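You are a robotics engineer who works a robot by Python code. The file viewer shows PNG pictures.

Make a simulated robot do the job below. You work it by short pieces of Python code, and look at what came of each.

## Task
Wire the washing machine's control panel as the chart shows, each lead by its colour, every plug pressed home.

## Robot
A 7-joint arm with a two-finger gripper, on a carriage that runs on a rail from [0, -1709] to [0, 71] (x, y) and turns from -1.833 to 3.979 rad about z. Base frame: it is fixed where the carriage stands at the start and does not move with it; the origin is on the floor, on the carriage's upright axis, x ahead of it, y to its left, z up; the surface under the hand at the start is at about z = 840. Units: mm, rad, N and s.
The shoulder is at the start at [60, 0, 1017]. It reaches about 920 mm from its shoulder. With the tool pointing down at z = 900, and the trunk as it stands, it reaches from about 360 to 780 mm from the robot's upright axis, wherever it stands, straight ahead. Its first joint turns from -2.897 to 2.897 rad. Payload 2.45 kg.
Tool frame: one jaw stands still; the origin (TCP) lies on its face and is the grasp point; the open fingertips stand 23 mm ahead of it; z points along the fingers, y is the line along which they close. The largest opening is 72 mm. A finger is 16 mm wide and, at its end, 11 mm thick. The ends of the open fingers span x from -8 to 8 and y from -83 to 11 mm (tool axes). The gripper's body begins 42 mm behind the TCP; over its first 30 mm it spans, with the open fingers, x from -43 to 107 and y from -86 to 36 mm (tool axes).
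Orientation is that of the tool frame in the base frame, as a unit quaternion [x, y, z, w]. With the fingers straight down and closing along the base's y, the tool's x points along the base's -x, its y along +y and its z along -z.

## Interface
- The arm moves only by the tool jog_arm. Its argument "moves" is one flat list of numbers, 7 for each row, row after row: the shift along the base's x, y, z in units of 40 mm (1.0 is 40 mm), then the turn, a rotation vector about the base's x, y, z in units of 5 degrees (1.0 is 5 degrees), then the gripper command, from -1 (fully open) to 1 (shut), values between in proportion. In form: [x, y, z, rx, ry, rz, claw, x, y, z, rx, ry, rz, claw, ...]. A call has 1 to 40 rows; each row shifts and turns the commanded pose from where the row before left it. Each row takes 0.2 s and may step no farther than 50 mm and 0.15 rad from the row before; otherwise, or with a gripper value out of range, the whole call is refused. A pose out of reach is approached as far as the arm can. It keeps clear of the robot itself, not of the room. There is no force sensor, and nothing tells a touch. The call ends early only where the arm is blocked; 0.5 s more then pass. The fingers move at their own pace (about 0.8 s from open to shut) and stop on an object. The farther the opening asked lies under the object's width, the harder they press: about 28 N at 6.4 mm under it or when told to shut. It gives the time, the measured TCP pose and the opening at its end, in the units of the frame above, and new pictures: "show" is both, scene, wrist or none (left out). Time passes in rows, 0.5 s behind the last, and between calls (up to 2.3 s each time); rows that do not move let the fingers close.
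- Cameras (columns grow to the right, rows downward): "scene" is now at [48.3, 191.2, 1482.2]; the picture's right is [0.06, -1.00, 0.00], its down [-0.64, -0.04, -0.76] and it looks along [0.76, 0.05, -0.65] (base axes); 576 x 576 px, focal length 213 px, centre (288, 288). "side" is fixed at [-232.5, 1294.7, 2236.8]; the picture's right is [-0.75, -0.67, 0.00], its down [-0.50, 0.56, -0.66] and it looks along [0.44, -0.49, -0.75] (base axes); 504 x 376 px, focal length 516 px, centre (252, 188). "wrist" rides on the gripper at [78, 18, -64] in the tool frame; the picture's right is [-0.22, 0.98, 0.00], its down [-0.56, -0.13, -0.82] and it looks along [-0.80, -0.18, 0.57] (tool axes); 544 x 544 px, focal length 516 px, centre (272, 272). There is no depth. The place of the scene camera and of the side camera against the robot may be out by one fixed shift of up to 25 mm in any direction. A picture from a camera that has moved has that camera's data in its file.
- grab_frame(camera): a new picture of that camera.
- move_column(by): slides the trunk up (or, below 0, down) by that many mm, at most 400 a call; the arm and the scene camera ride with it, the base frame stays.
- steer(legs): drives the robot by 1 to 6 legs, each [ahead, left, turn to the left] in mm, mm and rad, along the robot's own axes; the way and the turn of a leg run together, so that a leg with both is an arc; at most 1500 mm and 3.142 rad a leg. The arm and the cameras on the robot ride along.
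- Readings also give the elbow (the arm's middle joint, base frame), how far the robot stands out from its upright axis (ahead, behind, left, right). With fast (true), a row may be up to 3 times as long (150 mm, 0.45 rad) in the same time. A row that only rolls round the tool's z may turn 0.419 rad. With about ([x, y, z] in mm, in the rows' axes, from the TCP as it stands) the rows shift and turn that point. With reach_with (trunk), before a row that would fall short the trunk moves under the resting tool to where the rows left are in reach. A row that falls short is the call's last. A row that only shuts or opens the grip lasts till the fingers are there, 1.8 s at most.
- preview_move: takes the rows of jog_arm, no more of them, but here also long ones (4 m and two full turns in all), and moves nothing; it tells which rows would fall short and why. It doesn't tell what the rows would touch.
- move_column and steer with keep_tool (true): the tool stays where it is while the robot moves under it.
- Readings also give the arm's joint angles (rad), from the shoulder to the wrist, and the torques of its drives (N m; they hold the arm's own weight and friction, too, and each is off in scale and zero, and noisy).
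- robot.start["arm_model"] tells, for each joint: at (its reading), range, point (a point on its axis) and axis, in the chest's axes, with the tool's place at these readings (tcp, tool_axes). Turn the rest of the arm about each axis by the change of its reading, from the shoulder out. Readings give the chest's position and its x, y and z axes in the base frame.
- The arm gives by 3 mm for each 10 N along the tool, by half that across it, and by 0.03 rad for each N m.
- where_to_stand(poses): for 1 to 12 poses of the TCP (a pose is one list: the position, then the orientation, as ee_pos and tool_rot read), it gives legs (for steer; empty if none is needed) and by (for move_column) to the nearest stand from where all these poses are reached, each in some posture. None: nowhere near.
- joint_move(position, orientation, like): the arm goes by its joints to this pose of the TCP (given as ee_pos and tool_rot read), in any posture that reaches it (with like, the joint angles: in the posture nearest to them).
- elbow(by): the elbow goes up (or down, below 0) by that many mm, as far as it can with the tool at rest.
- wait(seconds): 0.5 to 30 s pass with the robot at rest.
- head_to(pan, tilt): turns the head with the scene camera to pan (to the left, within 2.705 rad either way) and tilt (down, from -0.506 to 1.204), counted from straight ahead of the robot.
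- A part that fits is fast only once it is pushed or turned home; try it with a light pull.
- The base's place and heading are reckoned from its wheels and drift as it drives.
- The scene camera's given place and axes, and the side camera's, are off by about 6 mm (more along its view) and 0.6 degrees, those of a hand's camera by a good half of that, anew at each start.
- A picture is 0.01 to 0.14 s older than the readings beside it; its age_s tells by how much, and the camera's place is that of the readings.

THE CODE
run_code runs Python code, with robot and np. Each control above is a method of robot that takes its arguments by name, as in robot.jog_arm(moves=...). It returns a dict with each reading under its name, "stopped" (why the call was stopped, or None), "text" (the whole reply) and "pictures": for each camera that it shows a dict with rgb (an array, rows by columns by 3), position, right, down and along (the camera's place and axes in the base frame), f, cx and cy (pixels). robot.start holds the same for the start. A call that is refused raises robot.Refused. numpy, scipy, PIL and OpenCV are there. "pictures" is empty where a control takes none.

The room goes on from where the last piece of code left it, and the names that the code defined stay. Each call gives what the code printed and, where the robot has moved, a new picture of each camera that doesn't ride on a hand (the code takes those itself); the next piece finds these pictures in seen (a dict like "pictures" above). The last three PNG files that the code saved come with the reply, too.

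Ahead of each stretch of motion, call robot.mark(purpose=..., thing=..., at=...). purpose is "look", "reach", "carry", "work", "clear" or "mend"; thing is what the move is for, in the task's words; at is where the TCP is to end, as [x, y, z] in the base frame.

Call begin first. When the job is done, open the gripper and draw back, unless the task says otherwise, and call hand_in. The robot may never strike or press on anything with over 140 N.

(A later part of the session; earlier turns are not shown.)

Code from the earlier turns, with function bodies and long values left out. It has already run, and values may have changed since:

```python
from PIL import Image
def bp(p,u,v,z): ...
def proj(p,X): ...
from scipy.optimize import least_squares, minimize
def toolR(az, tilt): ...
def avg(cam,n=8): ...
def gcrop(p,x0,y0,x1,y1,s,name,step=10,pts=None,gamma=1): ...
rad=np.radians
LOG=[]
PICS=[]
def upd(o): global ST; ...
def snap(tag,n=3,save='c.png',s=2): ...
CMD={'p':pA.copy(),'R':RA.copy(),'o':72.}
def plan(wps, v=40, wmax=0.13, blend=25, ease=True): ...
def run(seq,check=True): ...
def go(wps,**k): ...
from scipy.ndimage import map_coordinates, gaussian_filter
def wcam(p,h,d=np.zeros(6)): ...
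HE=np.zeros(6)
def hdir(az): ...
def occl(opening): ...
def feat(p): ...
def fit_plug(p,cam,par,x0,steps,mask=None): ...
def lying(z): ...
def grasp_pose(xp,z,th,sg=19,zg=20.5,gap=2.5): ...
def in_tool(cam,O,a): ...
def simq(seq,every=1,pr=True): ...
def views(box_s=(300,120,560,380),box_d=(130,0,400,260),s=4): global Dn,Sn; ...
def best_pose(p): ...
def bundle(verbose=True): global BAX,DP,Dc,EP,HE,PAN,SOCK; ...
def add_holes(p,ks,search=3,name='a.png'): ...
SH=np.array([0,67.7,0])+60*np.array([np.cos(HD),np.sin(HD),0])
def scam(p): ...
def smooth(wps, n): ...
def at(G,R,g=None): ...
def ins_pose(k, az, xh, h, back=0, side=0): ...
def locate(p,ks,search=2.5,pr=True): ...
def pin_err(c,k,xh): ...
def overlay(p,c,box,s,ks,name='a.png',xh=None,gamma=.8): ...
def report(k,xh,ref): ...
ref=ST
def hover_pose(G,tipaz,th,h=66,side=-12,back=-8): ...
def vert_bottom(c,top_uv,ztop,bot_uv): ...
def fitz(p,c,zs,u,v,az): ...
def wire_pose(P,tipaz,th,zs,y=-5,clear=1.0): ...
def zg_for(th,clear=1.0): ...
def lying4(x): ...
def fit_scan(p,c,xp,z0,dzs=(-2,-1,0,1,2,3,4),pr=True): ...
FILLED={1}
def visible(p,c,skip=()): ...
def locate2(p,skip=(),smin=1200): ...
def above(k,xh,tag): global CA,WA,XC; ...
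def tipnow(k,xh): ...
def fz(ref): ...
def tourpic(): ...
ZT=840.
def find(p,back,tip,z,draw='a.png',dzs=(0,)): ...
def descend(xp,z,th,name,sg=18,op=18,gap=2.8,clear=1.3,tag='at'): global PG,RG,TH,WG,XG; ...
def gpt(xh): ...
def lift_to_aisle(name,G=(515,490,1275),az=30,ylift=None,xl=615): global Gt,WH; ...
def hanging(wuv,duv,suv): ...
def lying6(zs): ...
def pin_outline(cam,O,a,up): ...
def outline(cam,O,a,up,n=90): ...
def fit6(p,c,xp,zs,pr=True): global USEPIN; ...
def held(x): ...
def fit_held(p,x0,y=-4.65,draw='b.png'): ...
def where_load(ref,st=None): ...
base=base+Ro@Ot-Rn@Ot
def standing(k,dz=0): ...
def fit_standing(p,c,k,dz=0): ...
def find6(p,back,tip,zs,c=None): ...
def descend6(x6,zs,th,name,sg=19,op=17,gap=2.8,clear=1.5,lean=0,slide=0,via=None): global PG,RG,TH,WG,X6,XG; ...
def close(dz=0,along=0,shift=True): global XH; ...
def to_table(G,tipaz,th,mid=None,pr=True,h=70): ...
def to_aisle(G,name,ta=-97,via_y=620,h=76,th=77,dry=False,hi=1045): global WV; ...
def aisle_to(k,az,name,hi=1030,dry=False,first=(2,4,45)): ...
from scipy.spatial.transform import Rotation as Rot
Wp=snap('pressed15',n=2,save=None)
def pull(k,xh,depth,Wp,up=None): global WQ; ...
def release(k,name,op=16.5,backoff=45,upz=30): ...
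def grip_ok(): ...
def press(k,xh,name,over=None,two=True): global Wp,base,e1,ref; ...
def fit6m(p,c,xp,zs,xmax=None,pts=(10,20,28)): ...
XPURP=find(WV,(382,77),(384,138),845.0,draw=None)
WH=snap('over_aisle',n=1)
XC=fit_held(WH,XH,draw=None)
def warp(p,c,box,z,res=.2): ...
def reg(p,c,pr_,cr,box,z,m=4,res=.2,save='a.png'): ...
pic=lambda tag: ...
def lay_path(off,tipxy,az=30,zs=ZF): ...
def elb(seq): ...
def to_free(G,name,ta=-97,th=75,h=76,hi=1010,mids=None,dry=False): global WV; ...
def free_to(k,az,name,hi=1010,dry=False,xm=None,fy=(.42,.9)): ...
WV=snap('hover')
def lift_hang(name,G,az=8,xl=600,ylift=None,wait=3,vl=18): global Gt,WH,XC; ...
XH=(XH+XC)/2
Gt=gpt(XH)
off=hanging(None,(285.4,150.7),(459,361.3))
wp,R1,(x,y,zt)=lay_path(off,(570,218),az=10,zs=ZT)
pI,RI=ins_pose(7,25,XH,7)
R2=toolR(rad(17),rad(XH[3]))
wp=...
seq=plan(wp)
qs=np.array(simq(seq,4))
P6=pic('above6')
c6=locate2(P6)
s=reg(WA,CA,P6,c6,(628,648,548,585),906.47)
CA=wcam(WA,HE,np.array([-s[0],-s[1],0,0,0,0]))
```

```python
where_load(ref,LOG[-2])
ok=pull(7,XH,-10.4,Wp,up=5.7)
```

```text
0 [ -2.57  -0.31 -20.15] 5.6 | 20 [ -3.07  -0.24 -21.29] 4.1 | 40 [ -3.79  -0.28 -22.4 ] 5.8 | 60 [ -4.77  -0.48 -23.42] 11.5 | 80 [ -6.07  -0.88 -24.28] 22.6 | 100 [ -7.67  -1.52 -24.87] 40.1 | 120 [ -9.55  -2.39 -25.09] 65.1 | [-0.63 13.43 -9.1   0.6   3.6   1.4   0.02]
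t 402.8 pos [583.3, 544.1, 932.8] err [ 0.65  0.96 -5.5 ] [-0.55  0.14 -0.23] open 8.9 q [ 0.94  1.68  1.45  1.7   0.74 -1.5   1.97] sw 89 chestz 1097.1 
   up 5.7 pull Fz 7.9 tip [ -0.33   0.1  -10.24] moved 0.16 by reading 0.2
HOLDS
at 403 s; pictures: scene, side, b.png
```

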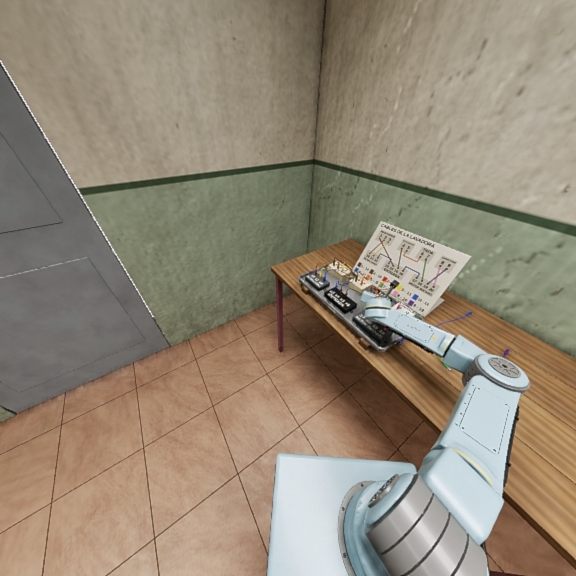

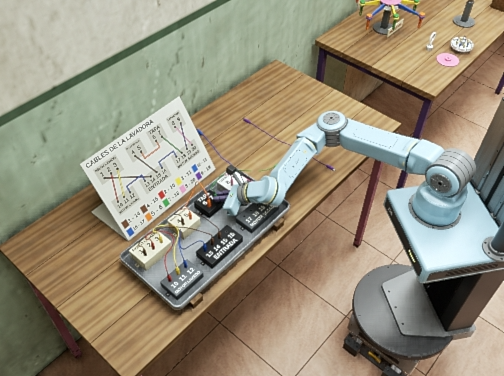

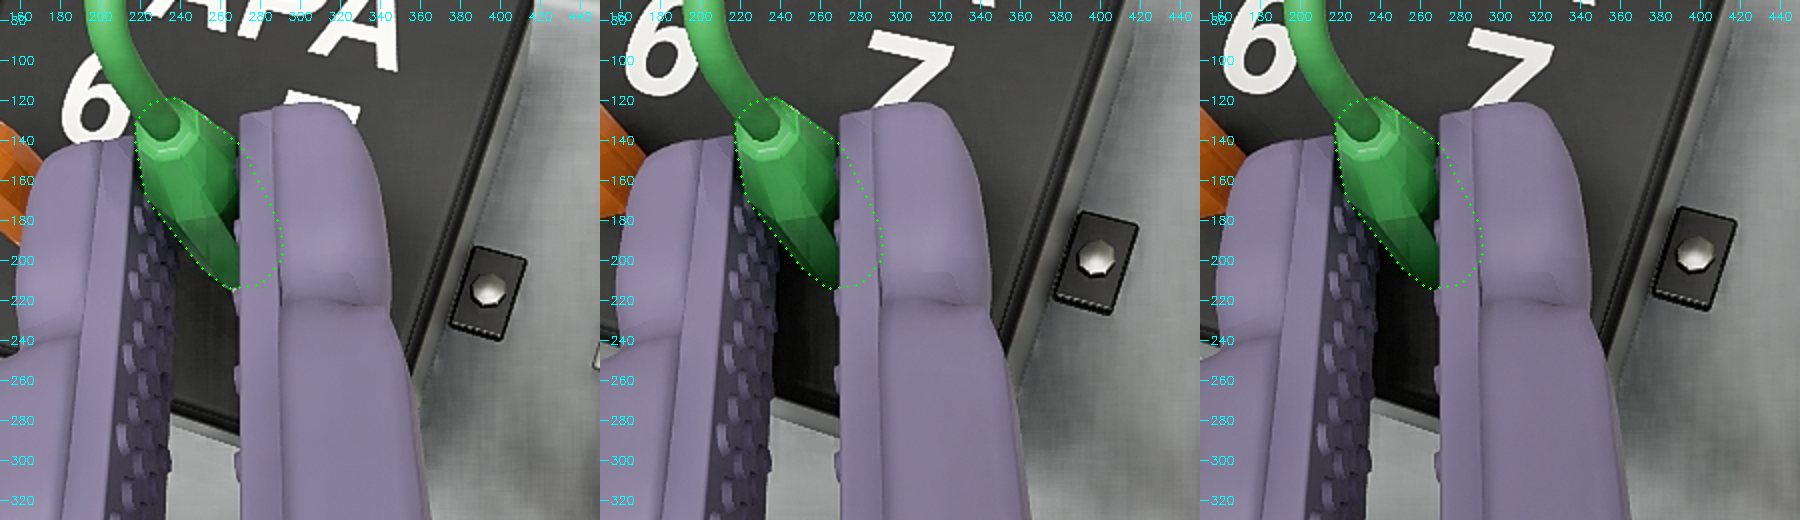

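```python
S2=scam(Sn);B=bp(S2,441.5+1.2,359.5+.5,851);T=bp(S2,450+1.2,369.8+.5,843);ta=np.degrees(np.arctan2(*(T-B)[1::-1]));print(B,T,ta)
release(7,'green')
W=snap('rel7',save='a.png');c=locate2(W)
for k in(6,7): print(fit_standing(W,c,k,0))
G=B+(T-B)*.37
mids=[([538,505,1015],toolR(rad(30),rad(56)),20),([548,400,1025],toolR(rad(52),rad(26)),20),([570,325,985],toolR(rad(70),rad(2)),20)]
to_free(G[:2],'green lead, second plug',ta=ta,th=80,mids=mids)
views(box_s=(380,290,480,400),box_d=(200,110,320,230),s=7);Image.fromarray(gcrop(W,0,0,544,330,2,None,step=50)).save('a.png')
```

```text
[590.21 261.43 851.  ] [582.46 223.73 843.  ] -101.62612194715423
t 404.3 pos [540.4, 523.5, 964.4] err [-2.73  2.1  -1.4 ] [-0.1  -0.08  0.02] open 16.0 q [ 0.98  1.66  1.5   1.9   0.84 -1.68  2.05] sw 91 chestz 1096.3 
(array([-1.25,  0.13, 27.3 , -1.18, -1.48]), np.float64(6.264932139436234))
(array([-1.47,  0.25, 21.73,  0.89, -2.36]), np.float64(5.551206946605631))
14 [ 1.01  1.46  1.54  1.42  0.94 -2.21  0.51] [ 1.26  1.62  1.7   1.92  2.34 -1.47  1.98] elbow min z 1076.0
t 407.4 pos [605.6, 274.5, 914.2] err [ 0.27 -0.85 -3.52] [0.07 0.12 0.05] open 19.9 q [ 1.22  1.47  1.42  1.42  2.29 -1.96  0.38] sw 79 chestz 1098.7
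at 407 s; pictures: scene, side, c.png, b.png, a.png
```

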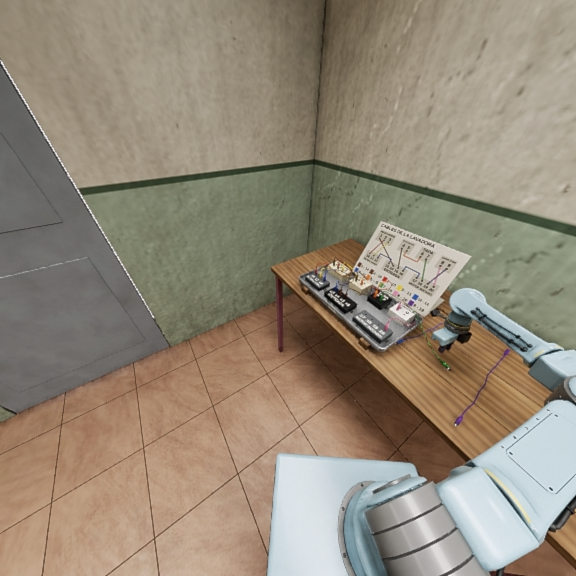

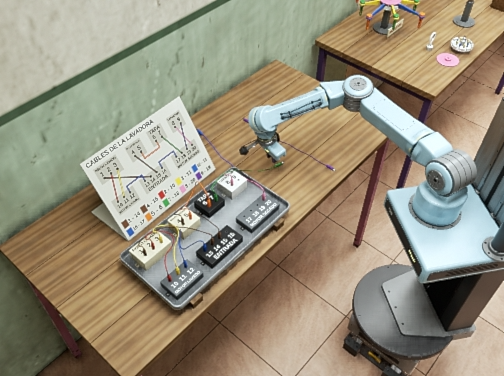

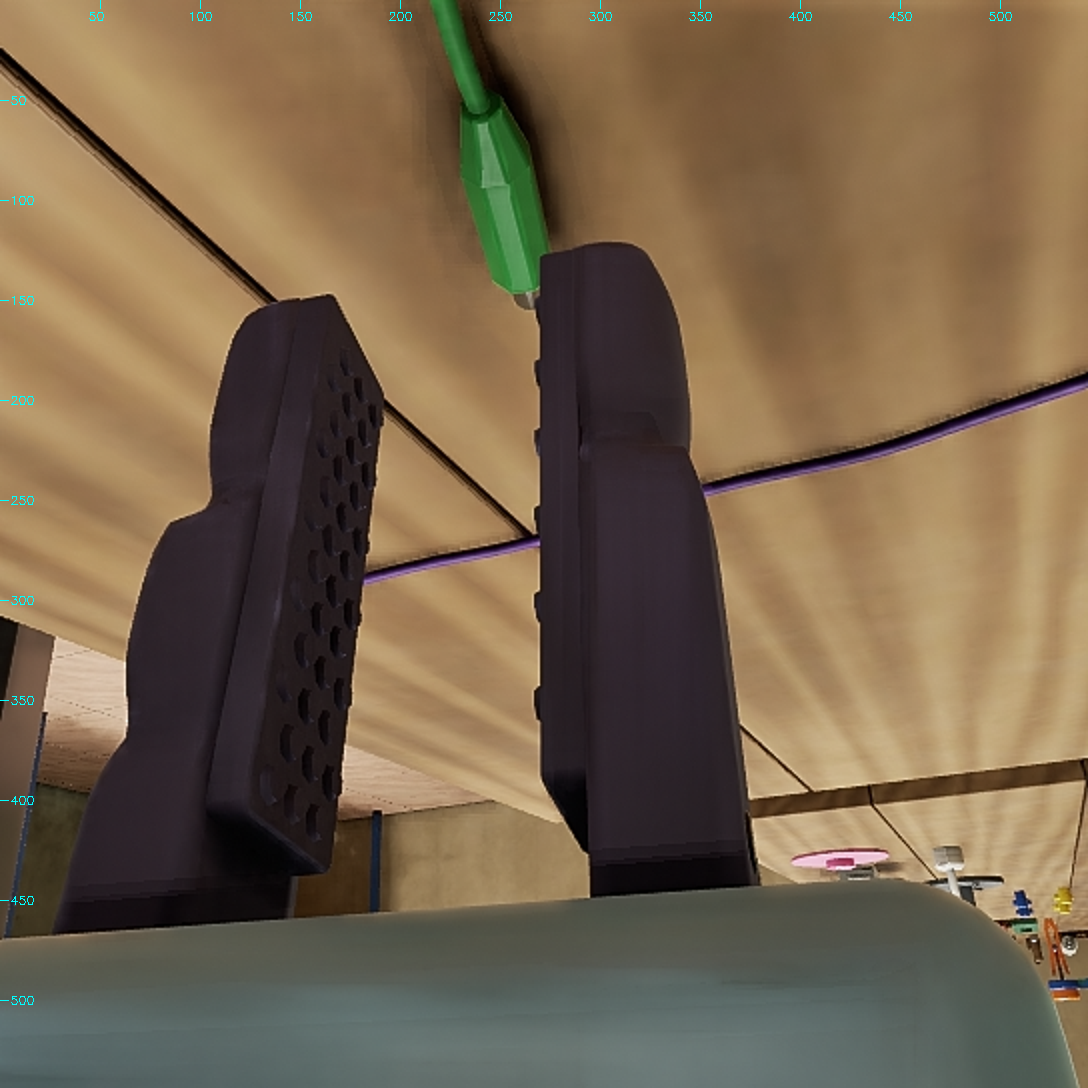

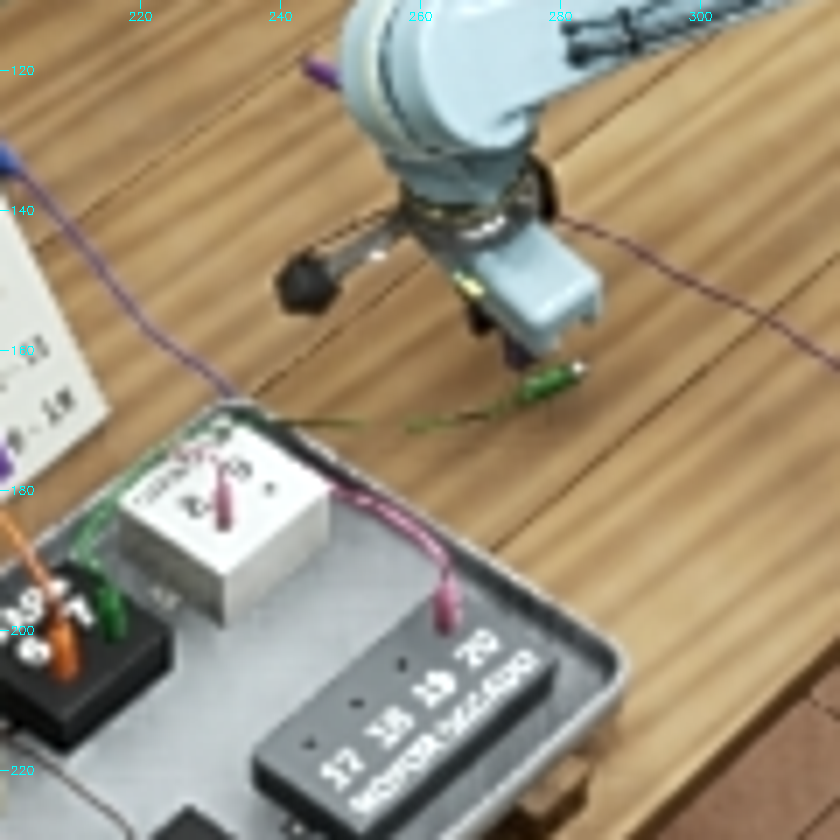

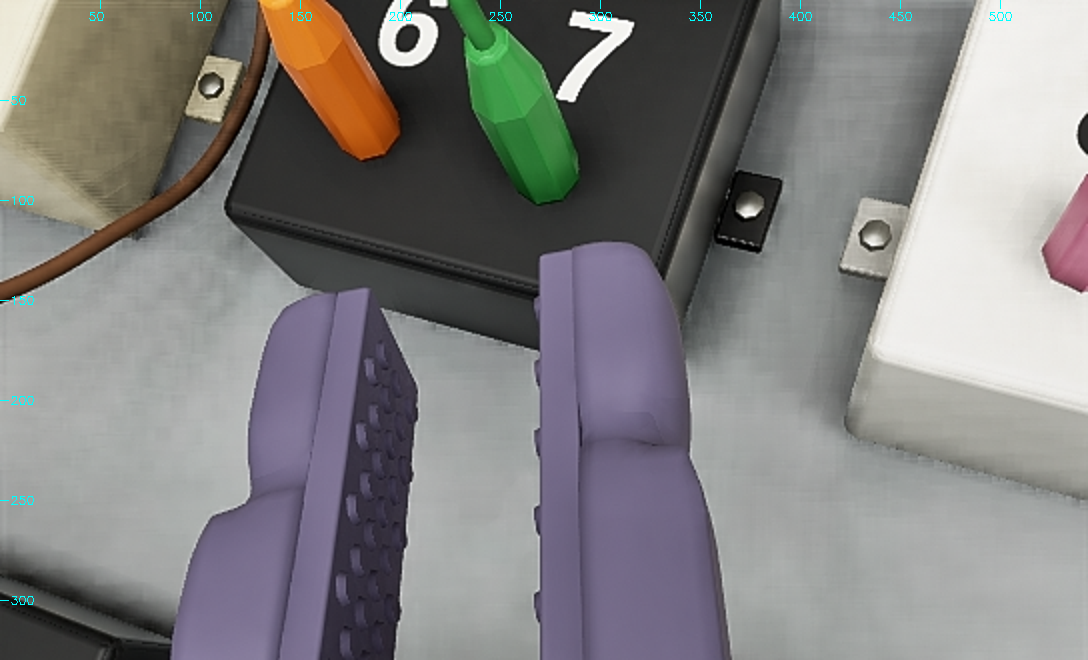

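```python
x6=find6(WV,(240,54),(264,147),840.4,c=wcam(WV,HE));print(x6)
Image.open('a.png').save('c.png')
O,a,_=lying6(840.4)(x6);assert (O-19*a)[1]<256
descend6(x6,840.4,71.5,'green lead, second plug',sg=19.3,op=17,gap=2.8,clear=2.2)
if grip_ok(): close()
```

```text
6.13 [ 582.32  228.54 -105.57    0.97   44.38]
   6.12 [ 582.34  228.59 -105.58    0.94   -1.13]
   6.11 [ 582.27  228.63 -105.78    1.14   -0.6 ]
G [587.42 246.84 845.74]
[ 582.32  228.54 -105.57    0.97   44.38]
t 408.7 pos [594.4, 251.6, 864.8] err [-2.03  0.01 -2.14] [-0.08  0.34  0.06] open 16.7 q [ 1.2   1.52  1.31  1.41  2.27 -2.    0.47] sw 76 chestz 1101.4 
plug [ 581.6   229.   -105.44    0.82   -0.57] in tool [-18.52  -6.95  25.84] [-0.95  0.    0.32] th 71.5 zg 19.64
ymid -7.0 zg 19.6 sg 19.5
t 409.6 pos [594.6, 253.3, 864.3] err [ 0.17  1.15 -2.64] [-0.1   0.18  0.08] open 8.8 q [ 1.2   1.51  1.31  1.41  2.27 -1.99  0.47] sw 76 chestz 1101.4 
held [-18.63  -4.65  26.16  71.42  -2.87] [4.36, 4.16, 4.14, 4.12, 4.1, 4.01, 3.81]
zg 19.9 expected [-18.52  -6.95  25.84] 71.48311231595088
at 410 s; pictures: scene, side, c.png, b.png, a.png
```

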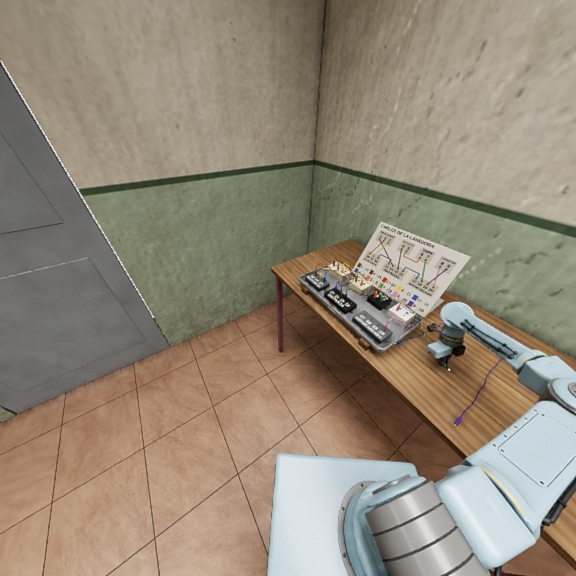

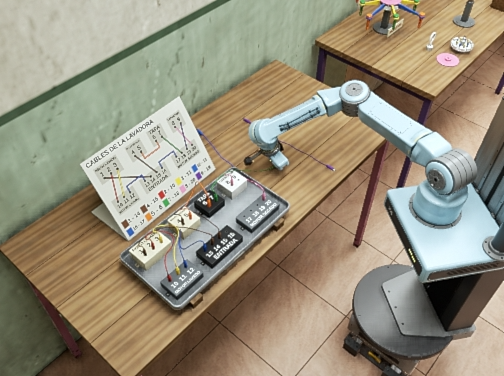

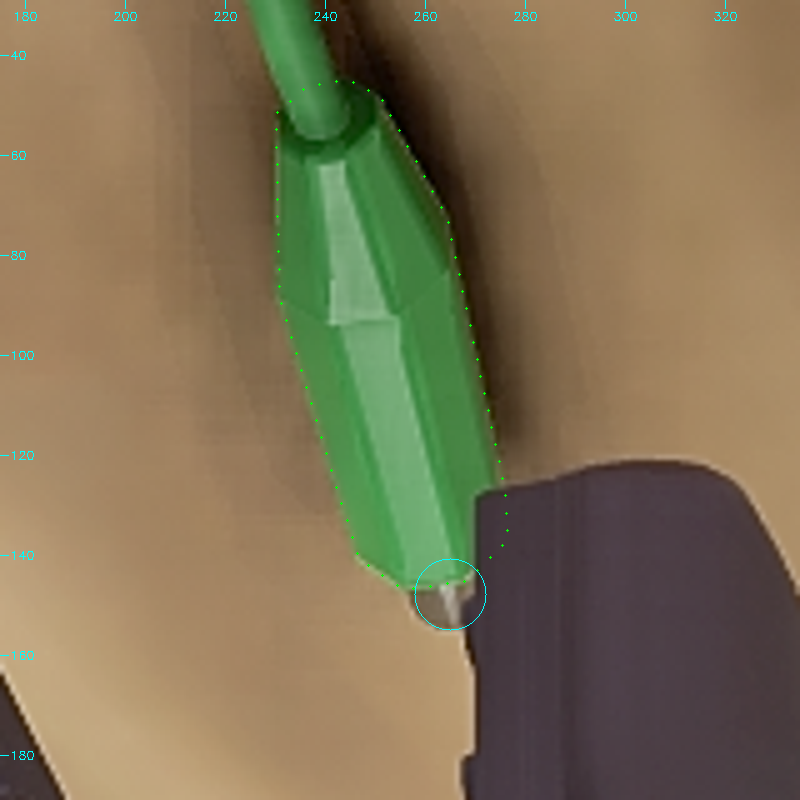

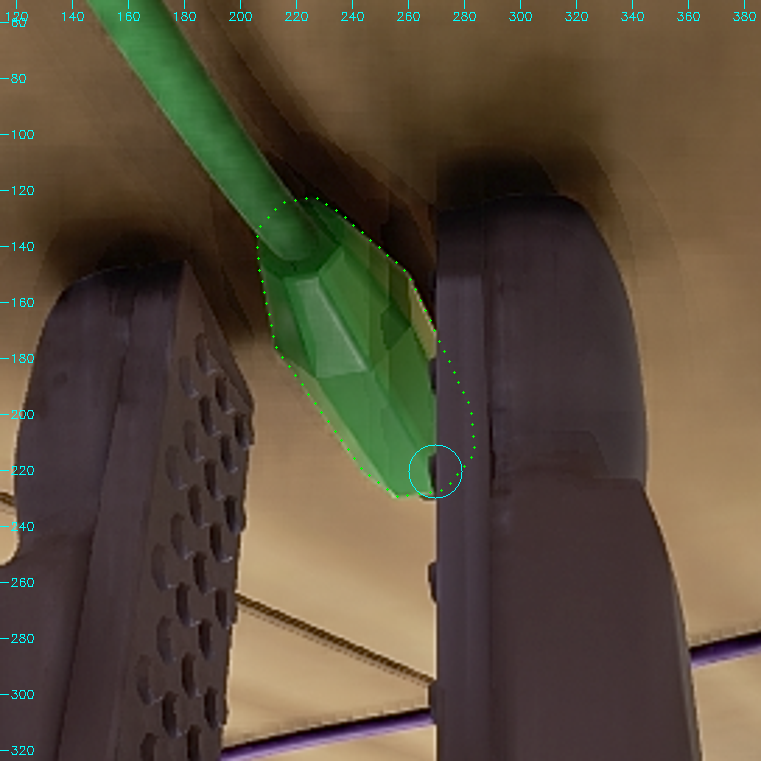

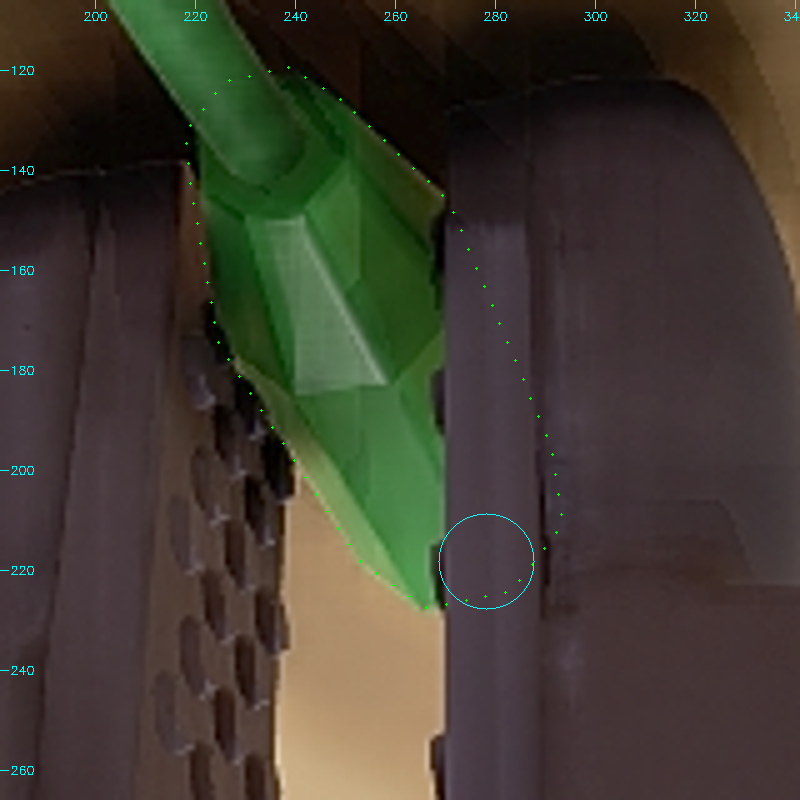

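```python
p0=CMD['p'].copy();R0_=CMD['R'].copy();pI,RI=ins_pose(18,27,XH,7)
wp=[(p0+[-2,6,55],R0_,0,26),([578,315,1075],toolR(rad(50),rad(20)),0),([550,420,1195],toolR(rad(26),rad(56)),0),([505,505,1170],toolR(rad(25),rad(XH[3]-3)),0),([pI[0],pI[1]+6,1050],RI,0),(pI+[0,0,30],RI,0,30),(pI,RI,0,12)]
seq=plan(wp,v=42,wmax=.14);qs=np.array(simq(seq,3));print(qs.min(0),qs.max(0),elb(seq)[:,2].min())
assert qs[:,4].max()<2.86 and qs[:,6].max()<2.9
robot.mark(purpose='carry',thing='green plug to socket 18',at=[float(v) for v in pI])
run(seq);print(ST['elbow']);above(18,XH,'above18');views(box_s=(330,240,460,370),box_d=(160,140,310,280),s=5)
```

```text
0 [593.97 253.52 879.51] [ 1.21  1.49  1.32  1.42  2.3  -2.01  0.49] 0.0 0.02 
3 [589.11 271.23 957.17] [ 1.25  1.37  1.41  1.49  2.37 -1.93  0.56] 0.0 0.12 
6 [ 581.52  301.14 1037.67] [ 1.36  1.25  1.52  1.63  2.29 -1.58  0.68] 0.0 0.12 
9 [ 569.83  345.65 1110.03] [ 1.4   1.17  1.63  1.79  2.01 -1.31  1.01] 0.0 0.16 
12 [ 554.59  402.79 1175.33] [ 1.32  1.13  1.71  1.9   1.61 -1.36  1.58] 0.0 0.19 
15 [ 511.18  493.32 1173.43] [ 1.07  1.18  1.65  1.98  1.28 -1.65  2.08] 0.0 0.15 
18 [ 475.73  501.   1065.07] [ 1.    1.34  1.46  2.15  1.03 -1.82  2.35] 0.0 0.08 
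21 [471.52 494.42 975.01] [ 0.98  1.48  1.29  2.16  0.83 -1.86  2.45] 0.0 0.06 
24 [471.52 494.42 945.8 ] [ 0.97  1.53  1.24  2.14  0.77 -1.86  2.47] 0.0 0.01 
[ 0.97  1.12  1.24  1.42  0.77 -2.05  0.49] [ 1.4   1.53  1.72  2.17  2.39 -1.29  2.47] 1106.2436243083257
t 414.9 pos [471.6, 495.1, 942.3] err [ 0.08  0.68 -3.5 ] [-0.23  0.45  0.12] open 8.8 q [ 0.95  1.48  1.19  2.14  0.79 -1.84  2.52] sw 72 chestz 1099.6 
[442.4, 138.8, 1122.0]
 hole 19 [-0.11  0.27] 12828 
held [-18.69  -4.65  25.98  71.72  -3.53] [3.63, 3.62, 3.49, 3.4, 3.37, 3.13, 2.99]
pin err (array([-0.5 ,  1.01,  4.46]), array([-0.64, -0.33])) with earlier fit [-0.28  1.12  4.46]
at 415 s; pictures: scene, side, c.png, a.png, b.png
```

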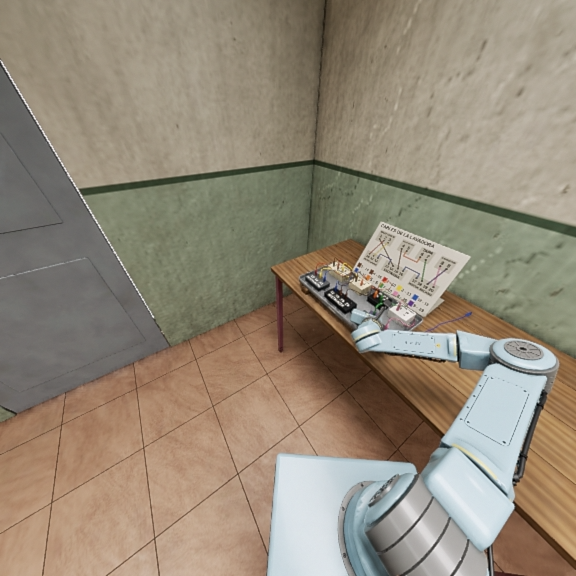

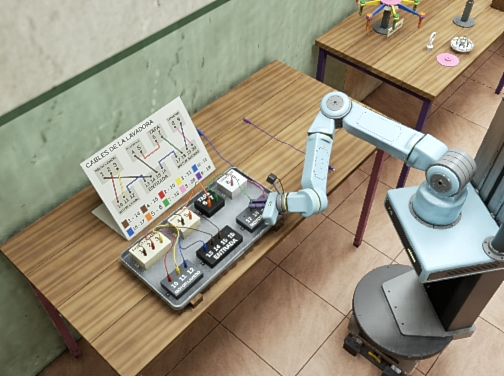

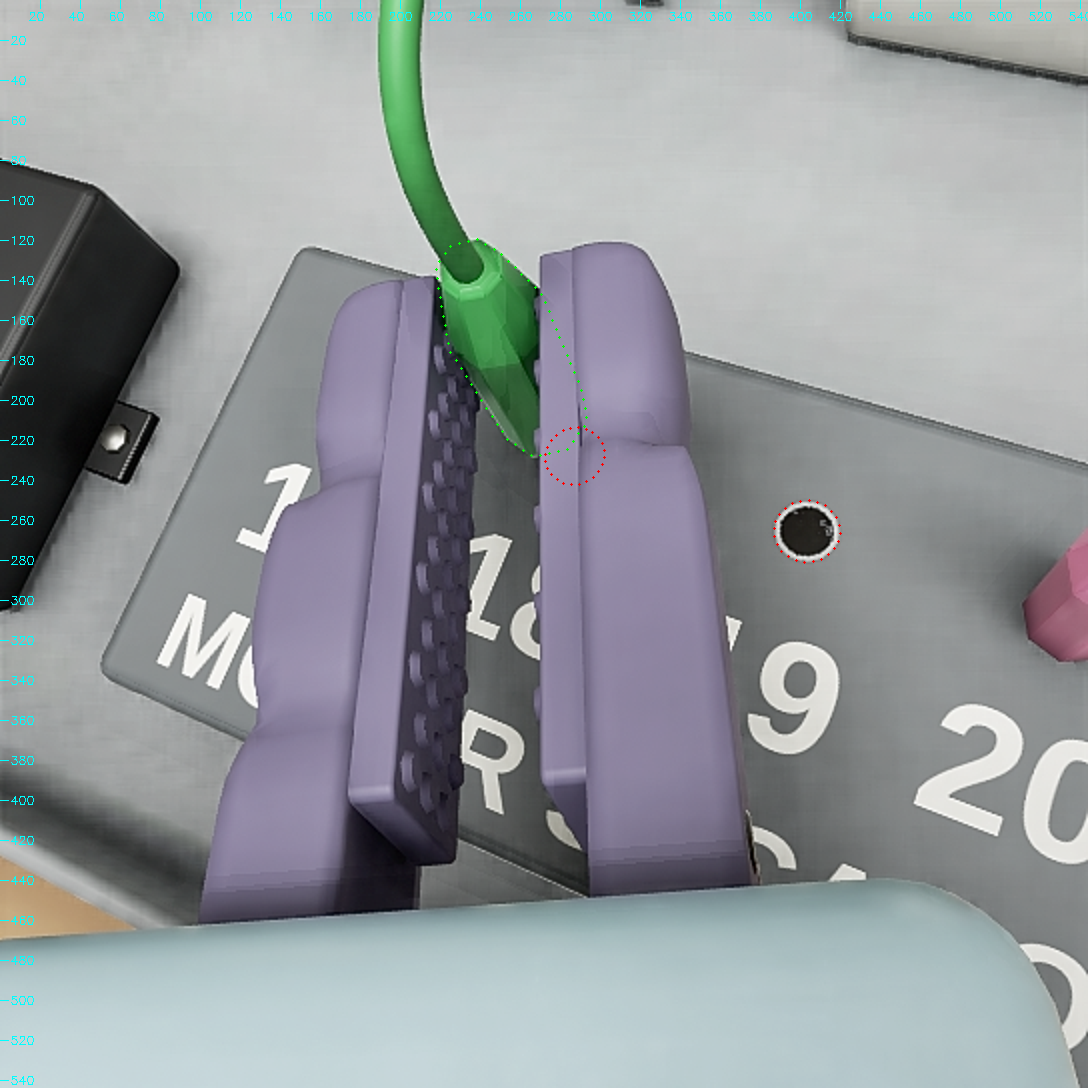

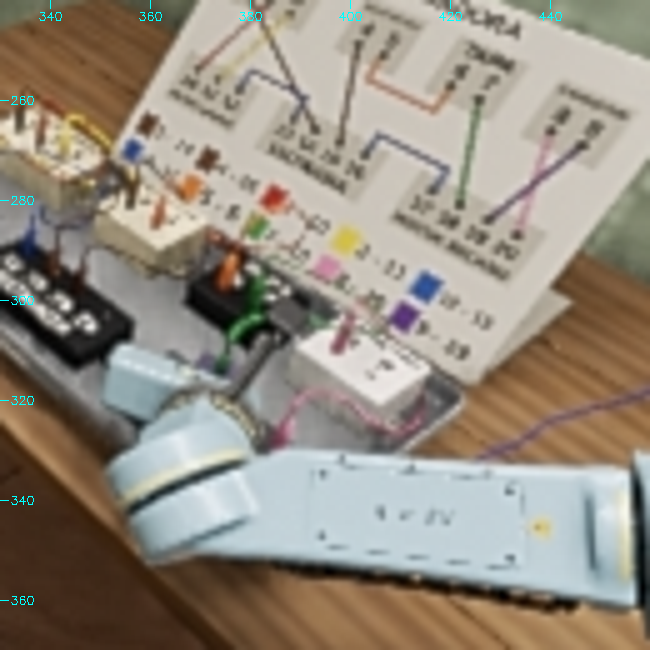

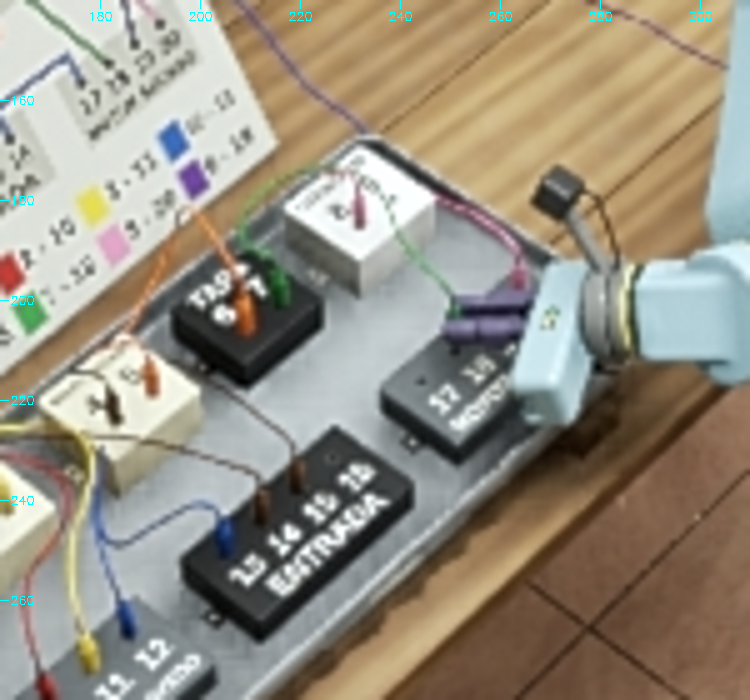

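```python
XH=(XH+XC)/2
_pull=pull
def pull(k,xh,depth,Wp,up=None):
    sag=LOGSAG;r=np.linalg.norm((SOCK[k]-SH)[:2])
    return _pull(k,xh,depth,Wp,up or float(np.interp(r,[550,700,870],[2.6,3.3,4.6]))+0.85*max(0,-sag))
LOGSAG=ST['ee_pos'][2]-CMD['p'][2]
ok=press(18,XH,'green',over=8.5,two=False)
```

```text
t 416.5 pos [470.7, 495.5, 928.3] err [-1.21  2.14  5.46] [ 0.76 -1.24  0.12] open 8.8 q [ 0.95  1.51  1.16  2.13  0.72 -1.86  2.55] sw 72 chestz 1100.1 
   tip [ -0.18   1.53 -10.  ] Fz -22.5
 hole 19 [-0.62  1.05] 16985 
   by camera [ 0.44  0.43 -9.89]
t 417.4 pos [471.4, 493.8, 929.9] err [-0.51  0.44 -4.19] [-0.3   0.44  0.21] open 8.8 q [ 0.95  1.49  1.18  2.14  0.77 -1.84  2.52] sw 72 chestz 1093.8 
 hole 19 [-0.3  -0.15] 16447 
   up 5.8 pull Fz 6.9 tip [-0.01  0.2  -8.72] moved 1.17 by reading 1.6
CHECK PULL
at 417 s; pictures: scene, side, b.png
```

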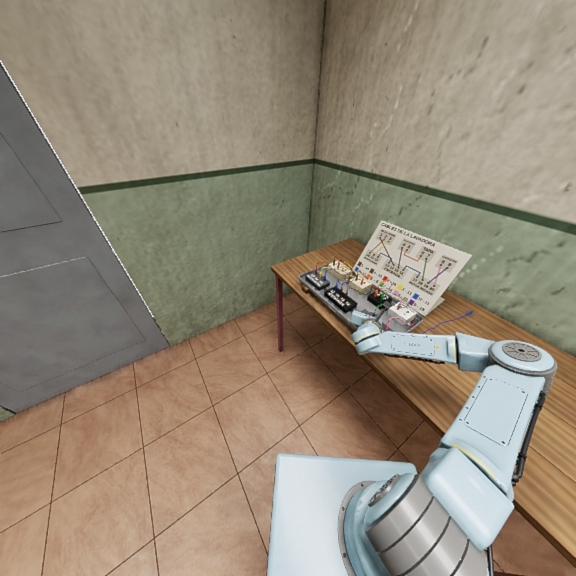

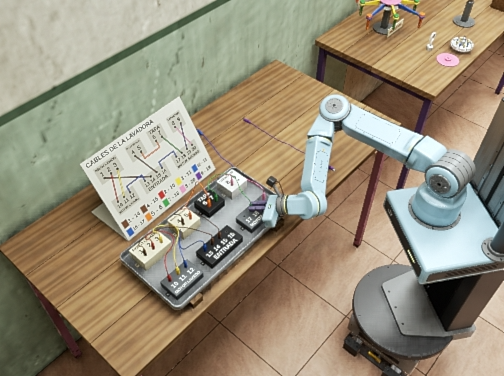

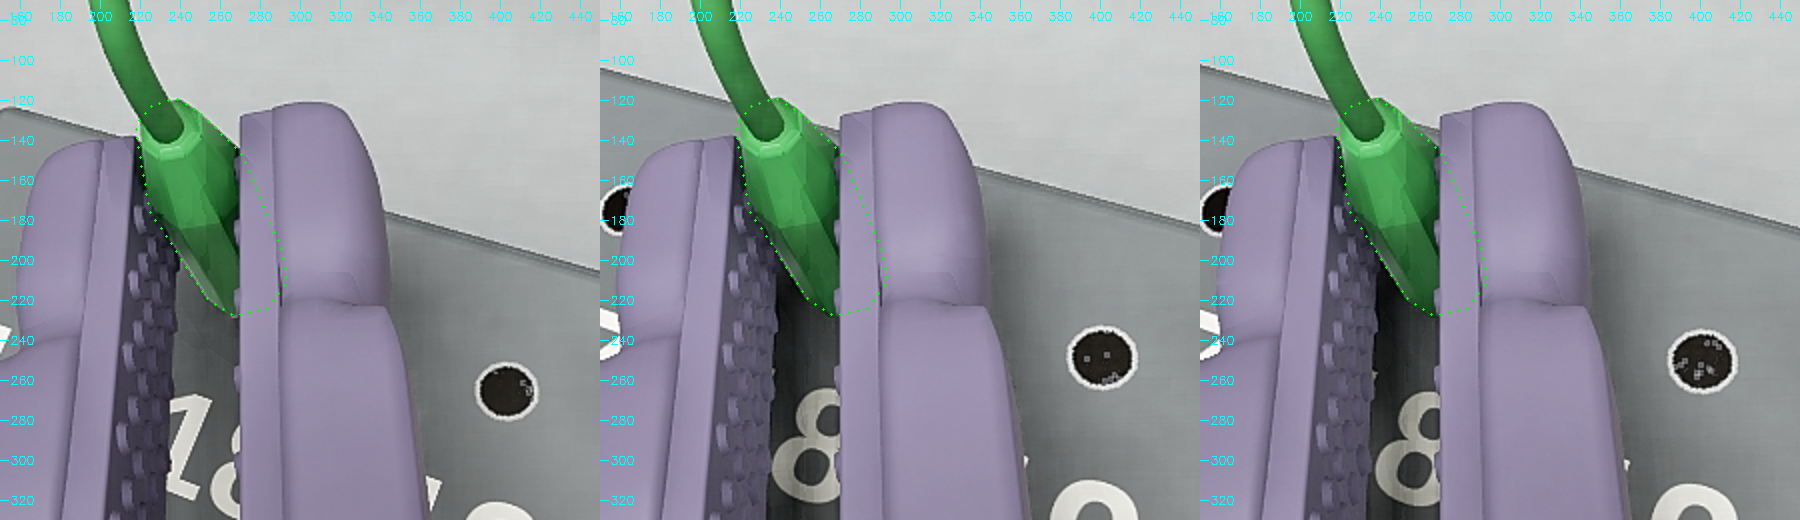

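```python
robot.mark(purpose='work',thing='green plug into socket 18',at=[float(v) for v in base-[0,0,10]])
pp=CMD['p'].copy();pp[2]=922.3
go([(pp,None,0,5)],ease=False);print(tipnow(18,XH),fz(ref))
Wp=snap('pressed18',n=2,save=None);cp=locate2(Wp);e1=pin_err(cp,18,XH)[0];print(e1)
if e1[2]<-9.4: _pull(18,XH,e1[2],Wp,4.3)
```

```text
t 418.1 pos [471.6, 492.8, 928.4] err [-0.31 -0.56  6.1 ] [ 0.51 -1.14  0.23] open 8.8 q [ 0.95  1.51  1.17  2.13  0.74 -1.86  2.54] sw 73 chestz 1095.5 
[ 0.63 -1.3  -9.99] -20.230586769624573
 hole 19 [ 0.3  -0.55] 16045 
[ 0.47  0.34 -9.99]
t 418.8 pos [470.6, 494.3, 929.5] err [-1.31  0.94 -3.2 ] [-0.33  0.17  0.13] open 8.8 q [ 0.95  1.5   1.18  2.13  0.77 -1.84  2.52] sw 72 chestz 1094.6 
 hole 19 [-0.68  0.43] 15792 
   up 4.3 pull Fz 5.1 tip [-0.04  0.23 -8.95] moved 1.05 by reading 1.1
CHECK PULL
at 419 s; pictures: scene, side, b.png
```

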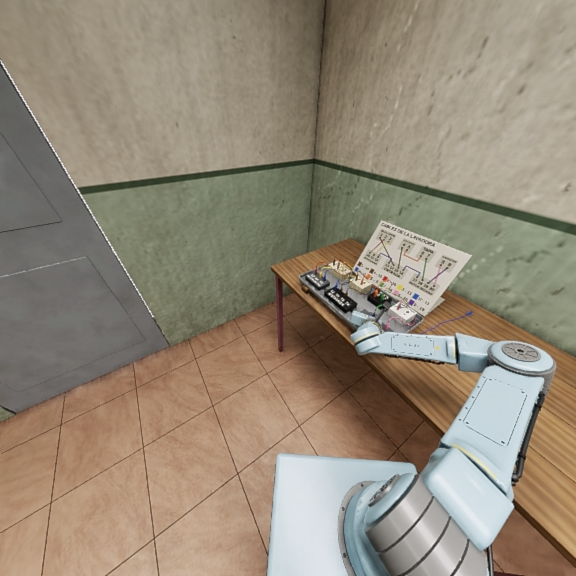

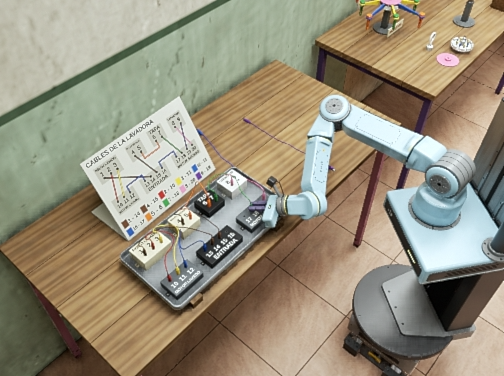

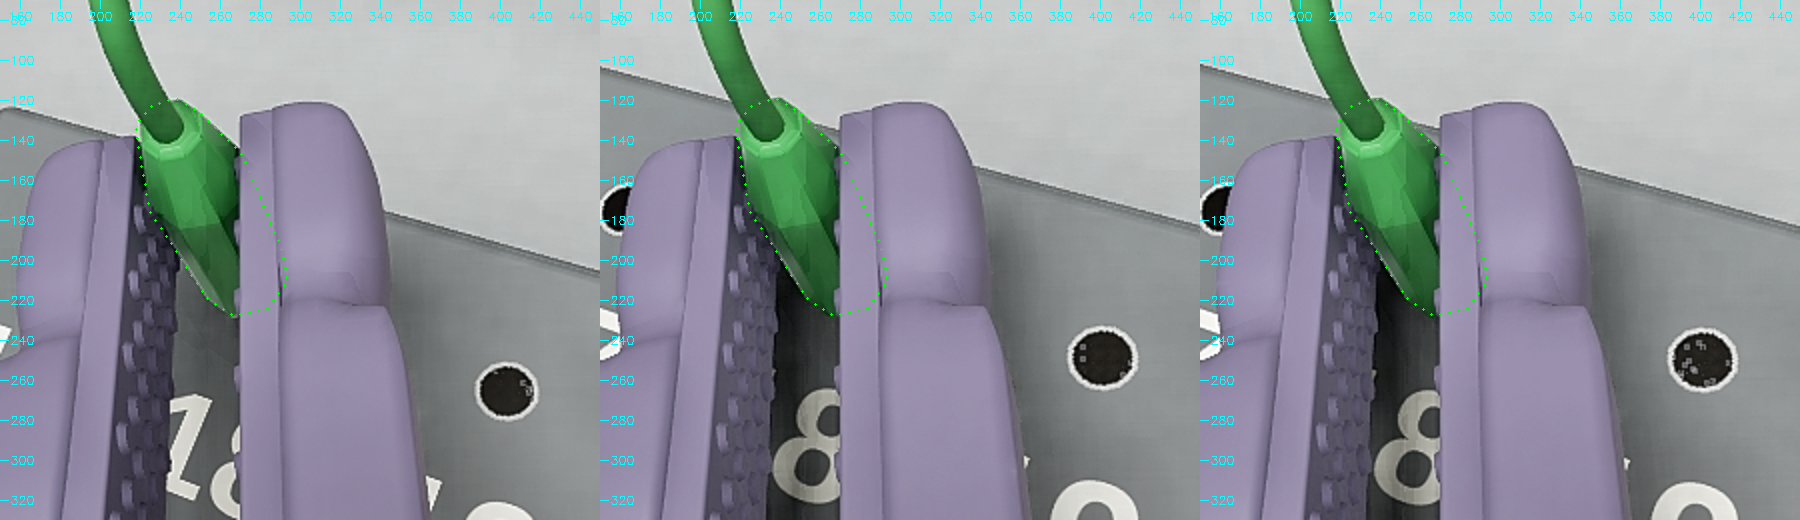

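```python
from scipy.ndimage import map_coordinates,binary_dilation
BLK={1:(583,650,772,885),4:(583,650,653,722),6:(583,650,538,606),8:(583,650,428,497),10:(440,507,780,882),13:(440,507,605,738),17:(440,507,426,558)}
blk=lambda k:BLK[max(j for j in BLK if j<=k)]
def moved(P1,P2,k,xh):
    c1=wcam(P1,HE);b=blk(k);X,Y=np.meshgrid(np.arange(b[0]-1,b[1]+3,.4),np.arange(b[2]-3,b[3]+3,.4));Pw=np.stack([X.ravel(),Y.ravel(),np.full(X.size,SOCK[k][2])],1)
    uv=proj(c1,Pw);m=binary_dilation(occl(9)>0,iterations=8);m[:260,150:300]=True
    ok=(uv[:,0]>8)&(uv[:,0]<536)&(uv[:,1]>8)&(uv[:,1]<430);Pw,uv=Pw[ok],uv[ok];ok=~m[uv[:,1].astype(int),uv[:,0].astype(int)];Pw,uv=Pw[ok],uv[ok]
    out=None
    d=np.zeros(6);c20=wcam(P2,HE);t0,R0b=c1['bt'],c1['bR']
    def cam(d):
        Rr=Rot.from_rotvec(d[3:]).as_matrix();tip=SOCK[k];o=dict(c1);o.update(position=tip+Rr@(c1['position']-tip)+d[:3],right=Rr@c1['right'],down=Rr@c1['down'],along=Rr@c1['along']);return o
    for sg in(3,1.2):
        g=lambda p:(lambda I:gaussian_filter(I,sg)-gaussian_filter(I,10))(np.asarray(p['rgb'],float).mean(2))
        I1,I2=g(P1),g(P2);v1=map_coordinates(I1,uv.T[::-1]-.5,order=1);sel=np.abs(v1)>3
        f=lambda d:np.r_[(map_coordinates(I2,proj(cam(d),Pw[sel]).T[::-1]-.5,order=1)-v1[sel])/5,d[3:]/.02]
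        d=least_squares(f,d,x_scale=[.3,.3,.3,.003,.003,.003],loss='soft_l1',diff_step=None).x
    return d[:3].round(2),np.degrees(d[3:]).round(2)
for k in (18,15,20,8,7,6,5,4,13,12,11):
    ps=[i for i,p in enumerate(PICS) if p['tag']==f'pulled{k}']
    for i in ps:
        j=max(j for j in range(i) if PICS[j]['tag']==f'pressed{k}');print(k,moved(PICS[j],PICS[i],k,XH))
```

```text
18 (array([0.1 , 0.08, 0.38]), array([-1.11,  1.74, -0.06]))
18 (array([0.05, 0.03, 0.1 ]), array([-0.73,  1.24, -0.03]))
15 (array([0.17, 0.13, 2.02]), array([-1. ,  1.4,  0.1]))
15 (array([0.09, 0.01, 0.03]), array([-0.73,  1.07,  0.07]))
20 (array([-0.02,  0.14, -0.03]), array([-0.73,  0.9 , -0.08]))
20 (array([0.07, 0.06, 0.02]), array([-1.05,  1.31, -0.09]))
8 (array([0.07, 0.02, 0.01]), array([-0.58,  0.9 , -0.  ]))
7 (array([ 0.22,  0.22, -0.4 ]), array([-0.51,  0.72, -0.11]))
7 (array([ 0.33,  0.33, -0.57]), array([-0.67,  0.97, -0.18]))
6 (array([ 0.01, -0.02,  0.15]), array([-0.84,  1.27, -0.02]))
5 (array([ 0.23,  0.19, -0.36]), array([-0.69,  0.72, -0.04]))
4 (array([0.06, 0.12, 0.91]), array([-0.94,  1.1 ,  0.01]))
13 (array([-0.  ,  0.09,  0.04]), array([-0.69,  1.21,  0.03]))
12 (array([ 0.  , -0.1 ,  0.29]), array([-0.82,  0.97,  0.01]))
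11 (array([ 0.08, -0.07,  0.08]), array([-0.73,  1.17,  0.11]))
at 419 s; pictures: none, as the robot has not moved
```

```python
FILLED.add(18);SEAT=-10
print([(i,p['tag'],p['st']['t']) for i,p in enumerate(PICS) if 'st' in p and p['st']['t']<190 and p['st']['t']>45])
for k in (1,14,2,10,3):
    ps=[i for i,p in enumerate(PICS) if p.get('tag')==f'pulled{k}']
    for i in ps:
        js=[j for j in range(i) if PICS[j].get('tag','').startswith('pressed')]
        if js: print(k,PICS[js[-1]]['tag'],moved(PICS[js[-1]],PICS[i],k,XH))
```

```text
[(13, 'hover1', 48.6), (14, 'above1', 51.3), (15, 'in1a', 52.2), (16, 'in1b', 52.9), (17, 'in1c', 53.6), (18, 'in1d', 54.0), (19, 'pull1', 55.0), (20, 'off1', 56.7), (21, 'hover_b2', 60.4), (22, 'at_wire', 61.7), (23, 'dragged', 64.9), (24, 'at_b2', 66.7), (25, 'held_b2', 67.5), (26, 'above14', 71.5), (27, 'pressed14', 73.3), (28, 'pulled14', 73.9), (29, 'pulled14', 74.3), (30, 'off14', 75.8), (31, 'over_redwire', 78.8), (32, 'pinch_red', 80.4), (33, 'hover_red', 83.9), (34, 'at', 85.3), (35, 'held', 86.2), (36, 'over_aisle', 94.2), (37, 'above2', 101.5), (38, 'pressed2', 104.7), (39, 'pulled2', 105.5), (40, 'hover_r2', 113.3), (41, 'hover_r2b', 115.8), (42, 'at', 117.2), (43, 'held', 118.2), (44, 'above10', 122.7), (45, 'pressed10', 124.9), (46, 'pressed10b', 126.8), (47, 'pulled10', 127.7), (48, 'off10', 129.2), (49, 'hover_y', 140.7), (50, 'at', 141.9), (51, 'held', 142.8), (52, 'over_aisle', 151.8), (53, 'over_aisle', 158.8), (54, 'above3', 166.3), (55, 'pressed3', 170.5), (56, 'pulled3', 172.3), (57, 'hover', 177.2), (58, 'at', 179.3), (59, 'held', 180.0), (60, 'above11', 184.2), (61, 'pressed11', 185.6), (62, 'pulled11', 186.4), (63, 'after11', 187.8)]
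14 pressed14 (array([0.01, 0.03, 0.03]), array([-0.56,  0.67, -0.07]))
14 pressed14 (array([0.05, 0.05, 0.07]), array([-0.82,  1.13, -0.07]))
2 pressed2 (array([ 0.11,  0.07, -0.23]), array([-0.75,  0.44, -0.09]))
10 pressed10b (array([0.07, 0.02, 0.15]), array([-0.73,  0.94, -0.  ]))
3 pressed3 (array([ 0.02,  0.12, -0.05]), array([-0.9 ,  0.7 , -0.14]))
at 419 s; pictures: none, as the robot has not moved
```

```python
print(moved(PICS[18],PICS[19],1,XH))
def pull(k,xh,depth,Wp,up=None):
    global WQ
    r=np.linalg.norm((SOCK[k]-SH)[:2]);up=up or float(np.interp(r,[550,700,870],[2.9,3.4,4.6]))+0.5*max(0,-LOGSAG)
    pp=CMD['p'].copy();z0=ST['ee_pos'][2];pp[2]=z0+up
    go([(pp,None,0,7)],ease=False);F=fz(ref)
    WQ=snap(f'pulled{k}',n=2,save=None);mv=moved(Wp,WQ,k,xh)[0];print('   up',round(up,1),'pull Fz',round(F,1),'moved',mv)
    cq=wcam(WQ,HE);Image.fromarray(np.hstack([overlay(p,cq,(150,70,450,330),2,[],None,xh=xh) for p in (WA,Wp,WQ)])).save('b.png')
    ok=mv[2]<.45 and F>2.5
    if ok: FILLED.add(k)
    print('HOLDS' if ok else 'CHECK PULL');return ok
release(18,'green')
W=snap('rel18',save='a.png');c=locate2(W);print(fit_standing(W,c,18,0))
G=XPURP[:2]-19*hdir(rad(XPURP[2]))[:2]
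mid=[([425,440,1015],toolR(rad(24),rad(56)),20),([440,270,1005],toolR(rad(8),rad(10)),20)]
seq,ph=to_table(G,182,67,mid=mid,pr=False);print(elb(seq)[:,2].min())
qs=np.array(simq(seq,pr=False));assert qs[:,4].max()<2.86 and qs[:,6].max()<2.9 and qs[:,3].max()<2.56
robot.mark(purpose='reach',thing='purple lead',at=[float(v) for v in ph])
run(seq);WV=snap('hover');print(ST['elbow'])
Dn=avg('side',3);gcrop(Dn,130,150,300,300,6,'b.png',step=20);
```

```text
(array([ 0.46,  0.29, -0.02]), array([-0.92,  1.62,  0.44]))
t 420.3 pos [432.9, 470.8, 957.9] err [-0.28  0.54 -2.3 ] [0.11 0.11 0.15] open 15.8 q [ 0.98  1.48  1.24  2.3   0.9  -2.04  2.61] sw 75 chestz 1095.0 
 hole 17 [-0.06  0.53] 11950 
 hole 19 [0.   0.46] 13811 
(array([ 0.1 ,  0.37, 37.44, -0.89,  0.09]), np.float64(4.865587634157147))
15 j5 max 2.67 j6 max -1.62 j7 1.54 2.59
1138.6168389781749
t 423.6 pos [482.5, 117.8, 901.6] err [-0.29  2.21 -0.6 ] [ 0.25  0.07 -0.18] open 20.1 q [ 1.68  1.44  1.36  1.8   2.6  -1.9   1.56] sw 76 chestz 1094.9 
[359.3, -132.2, 1140.2]
at 424 s; pictures: scene, side, a.png, c.png, b.png
```

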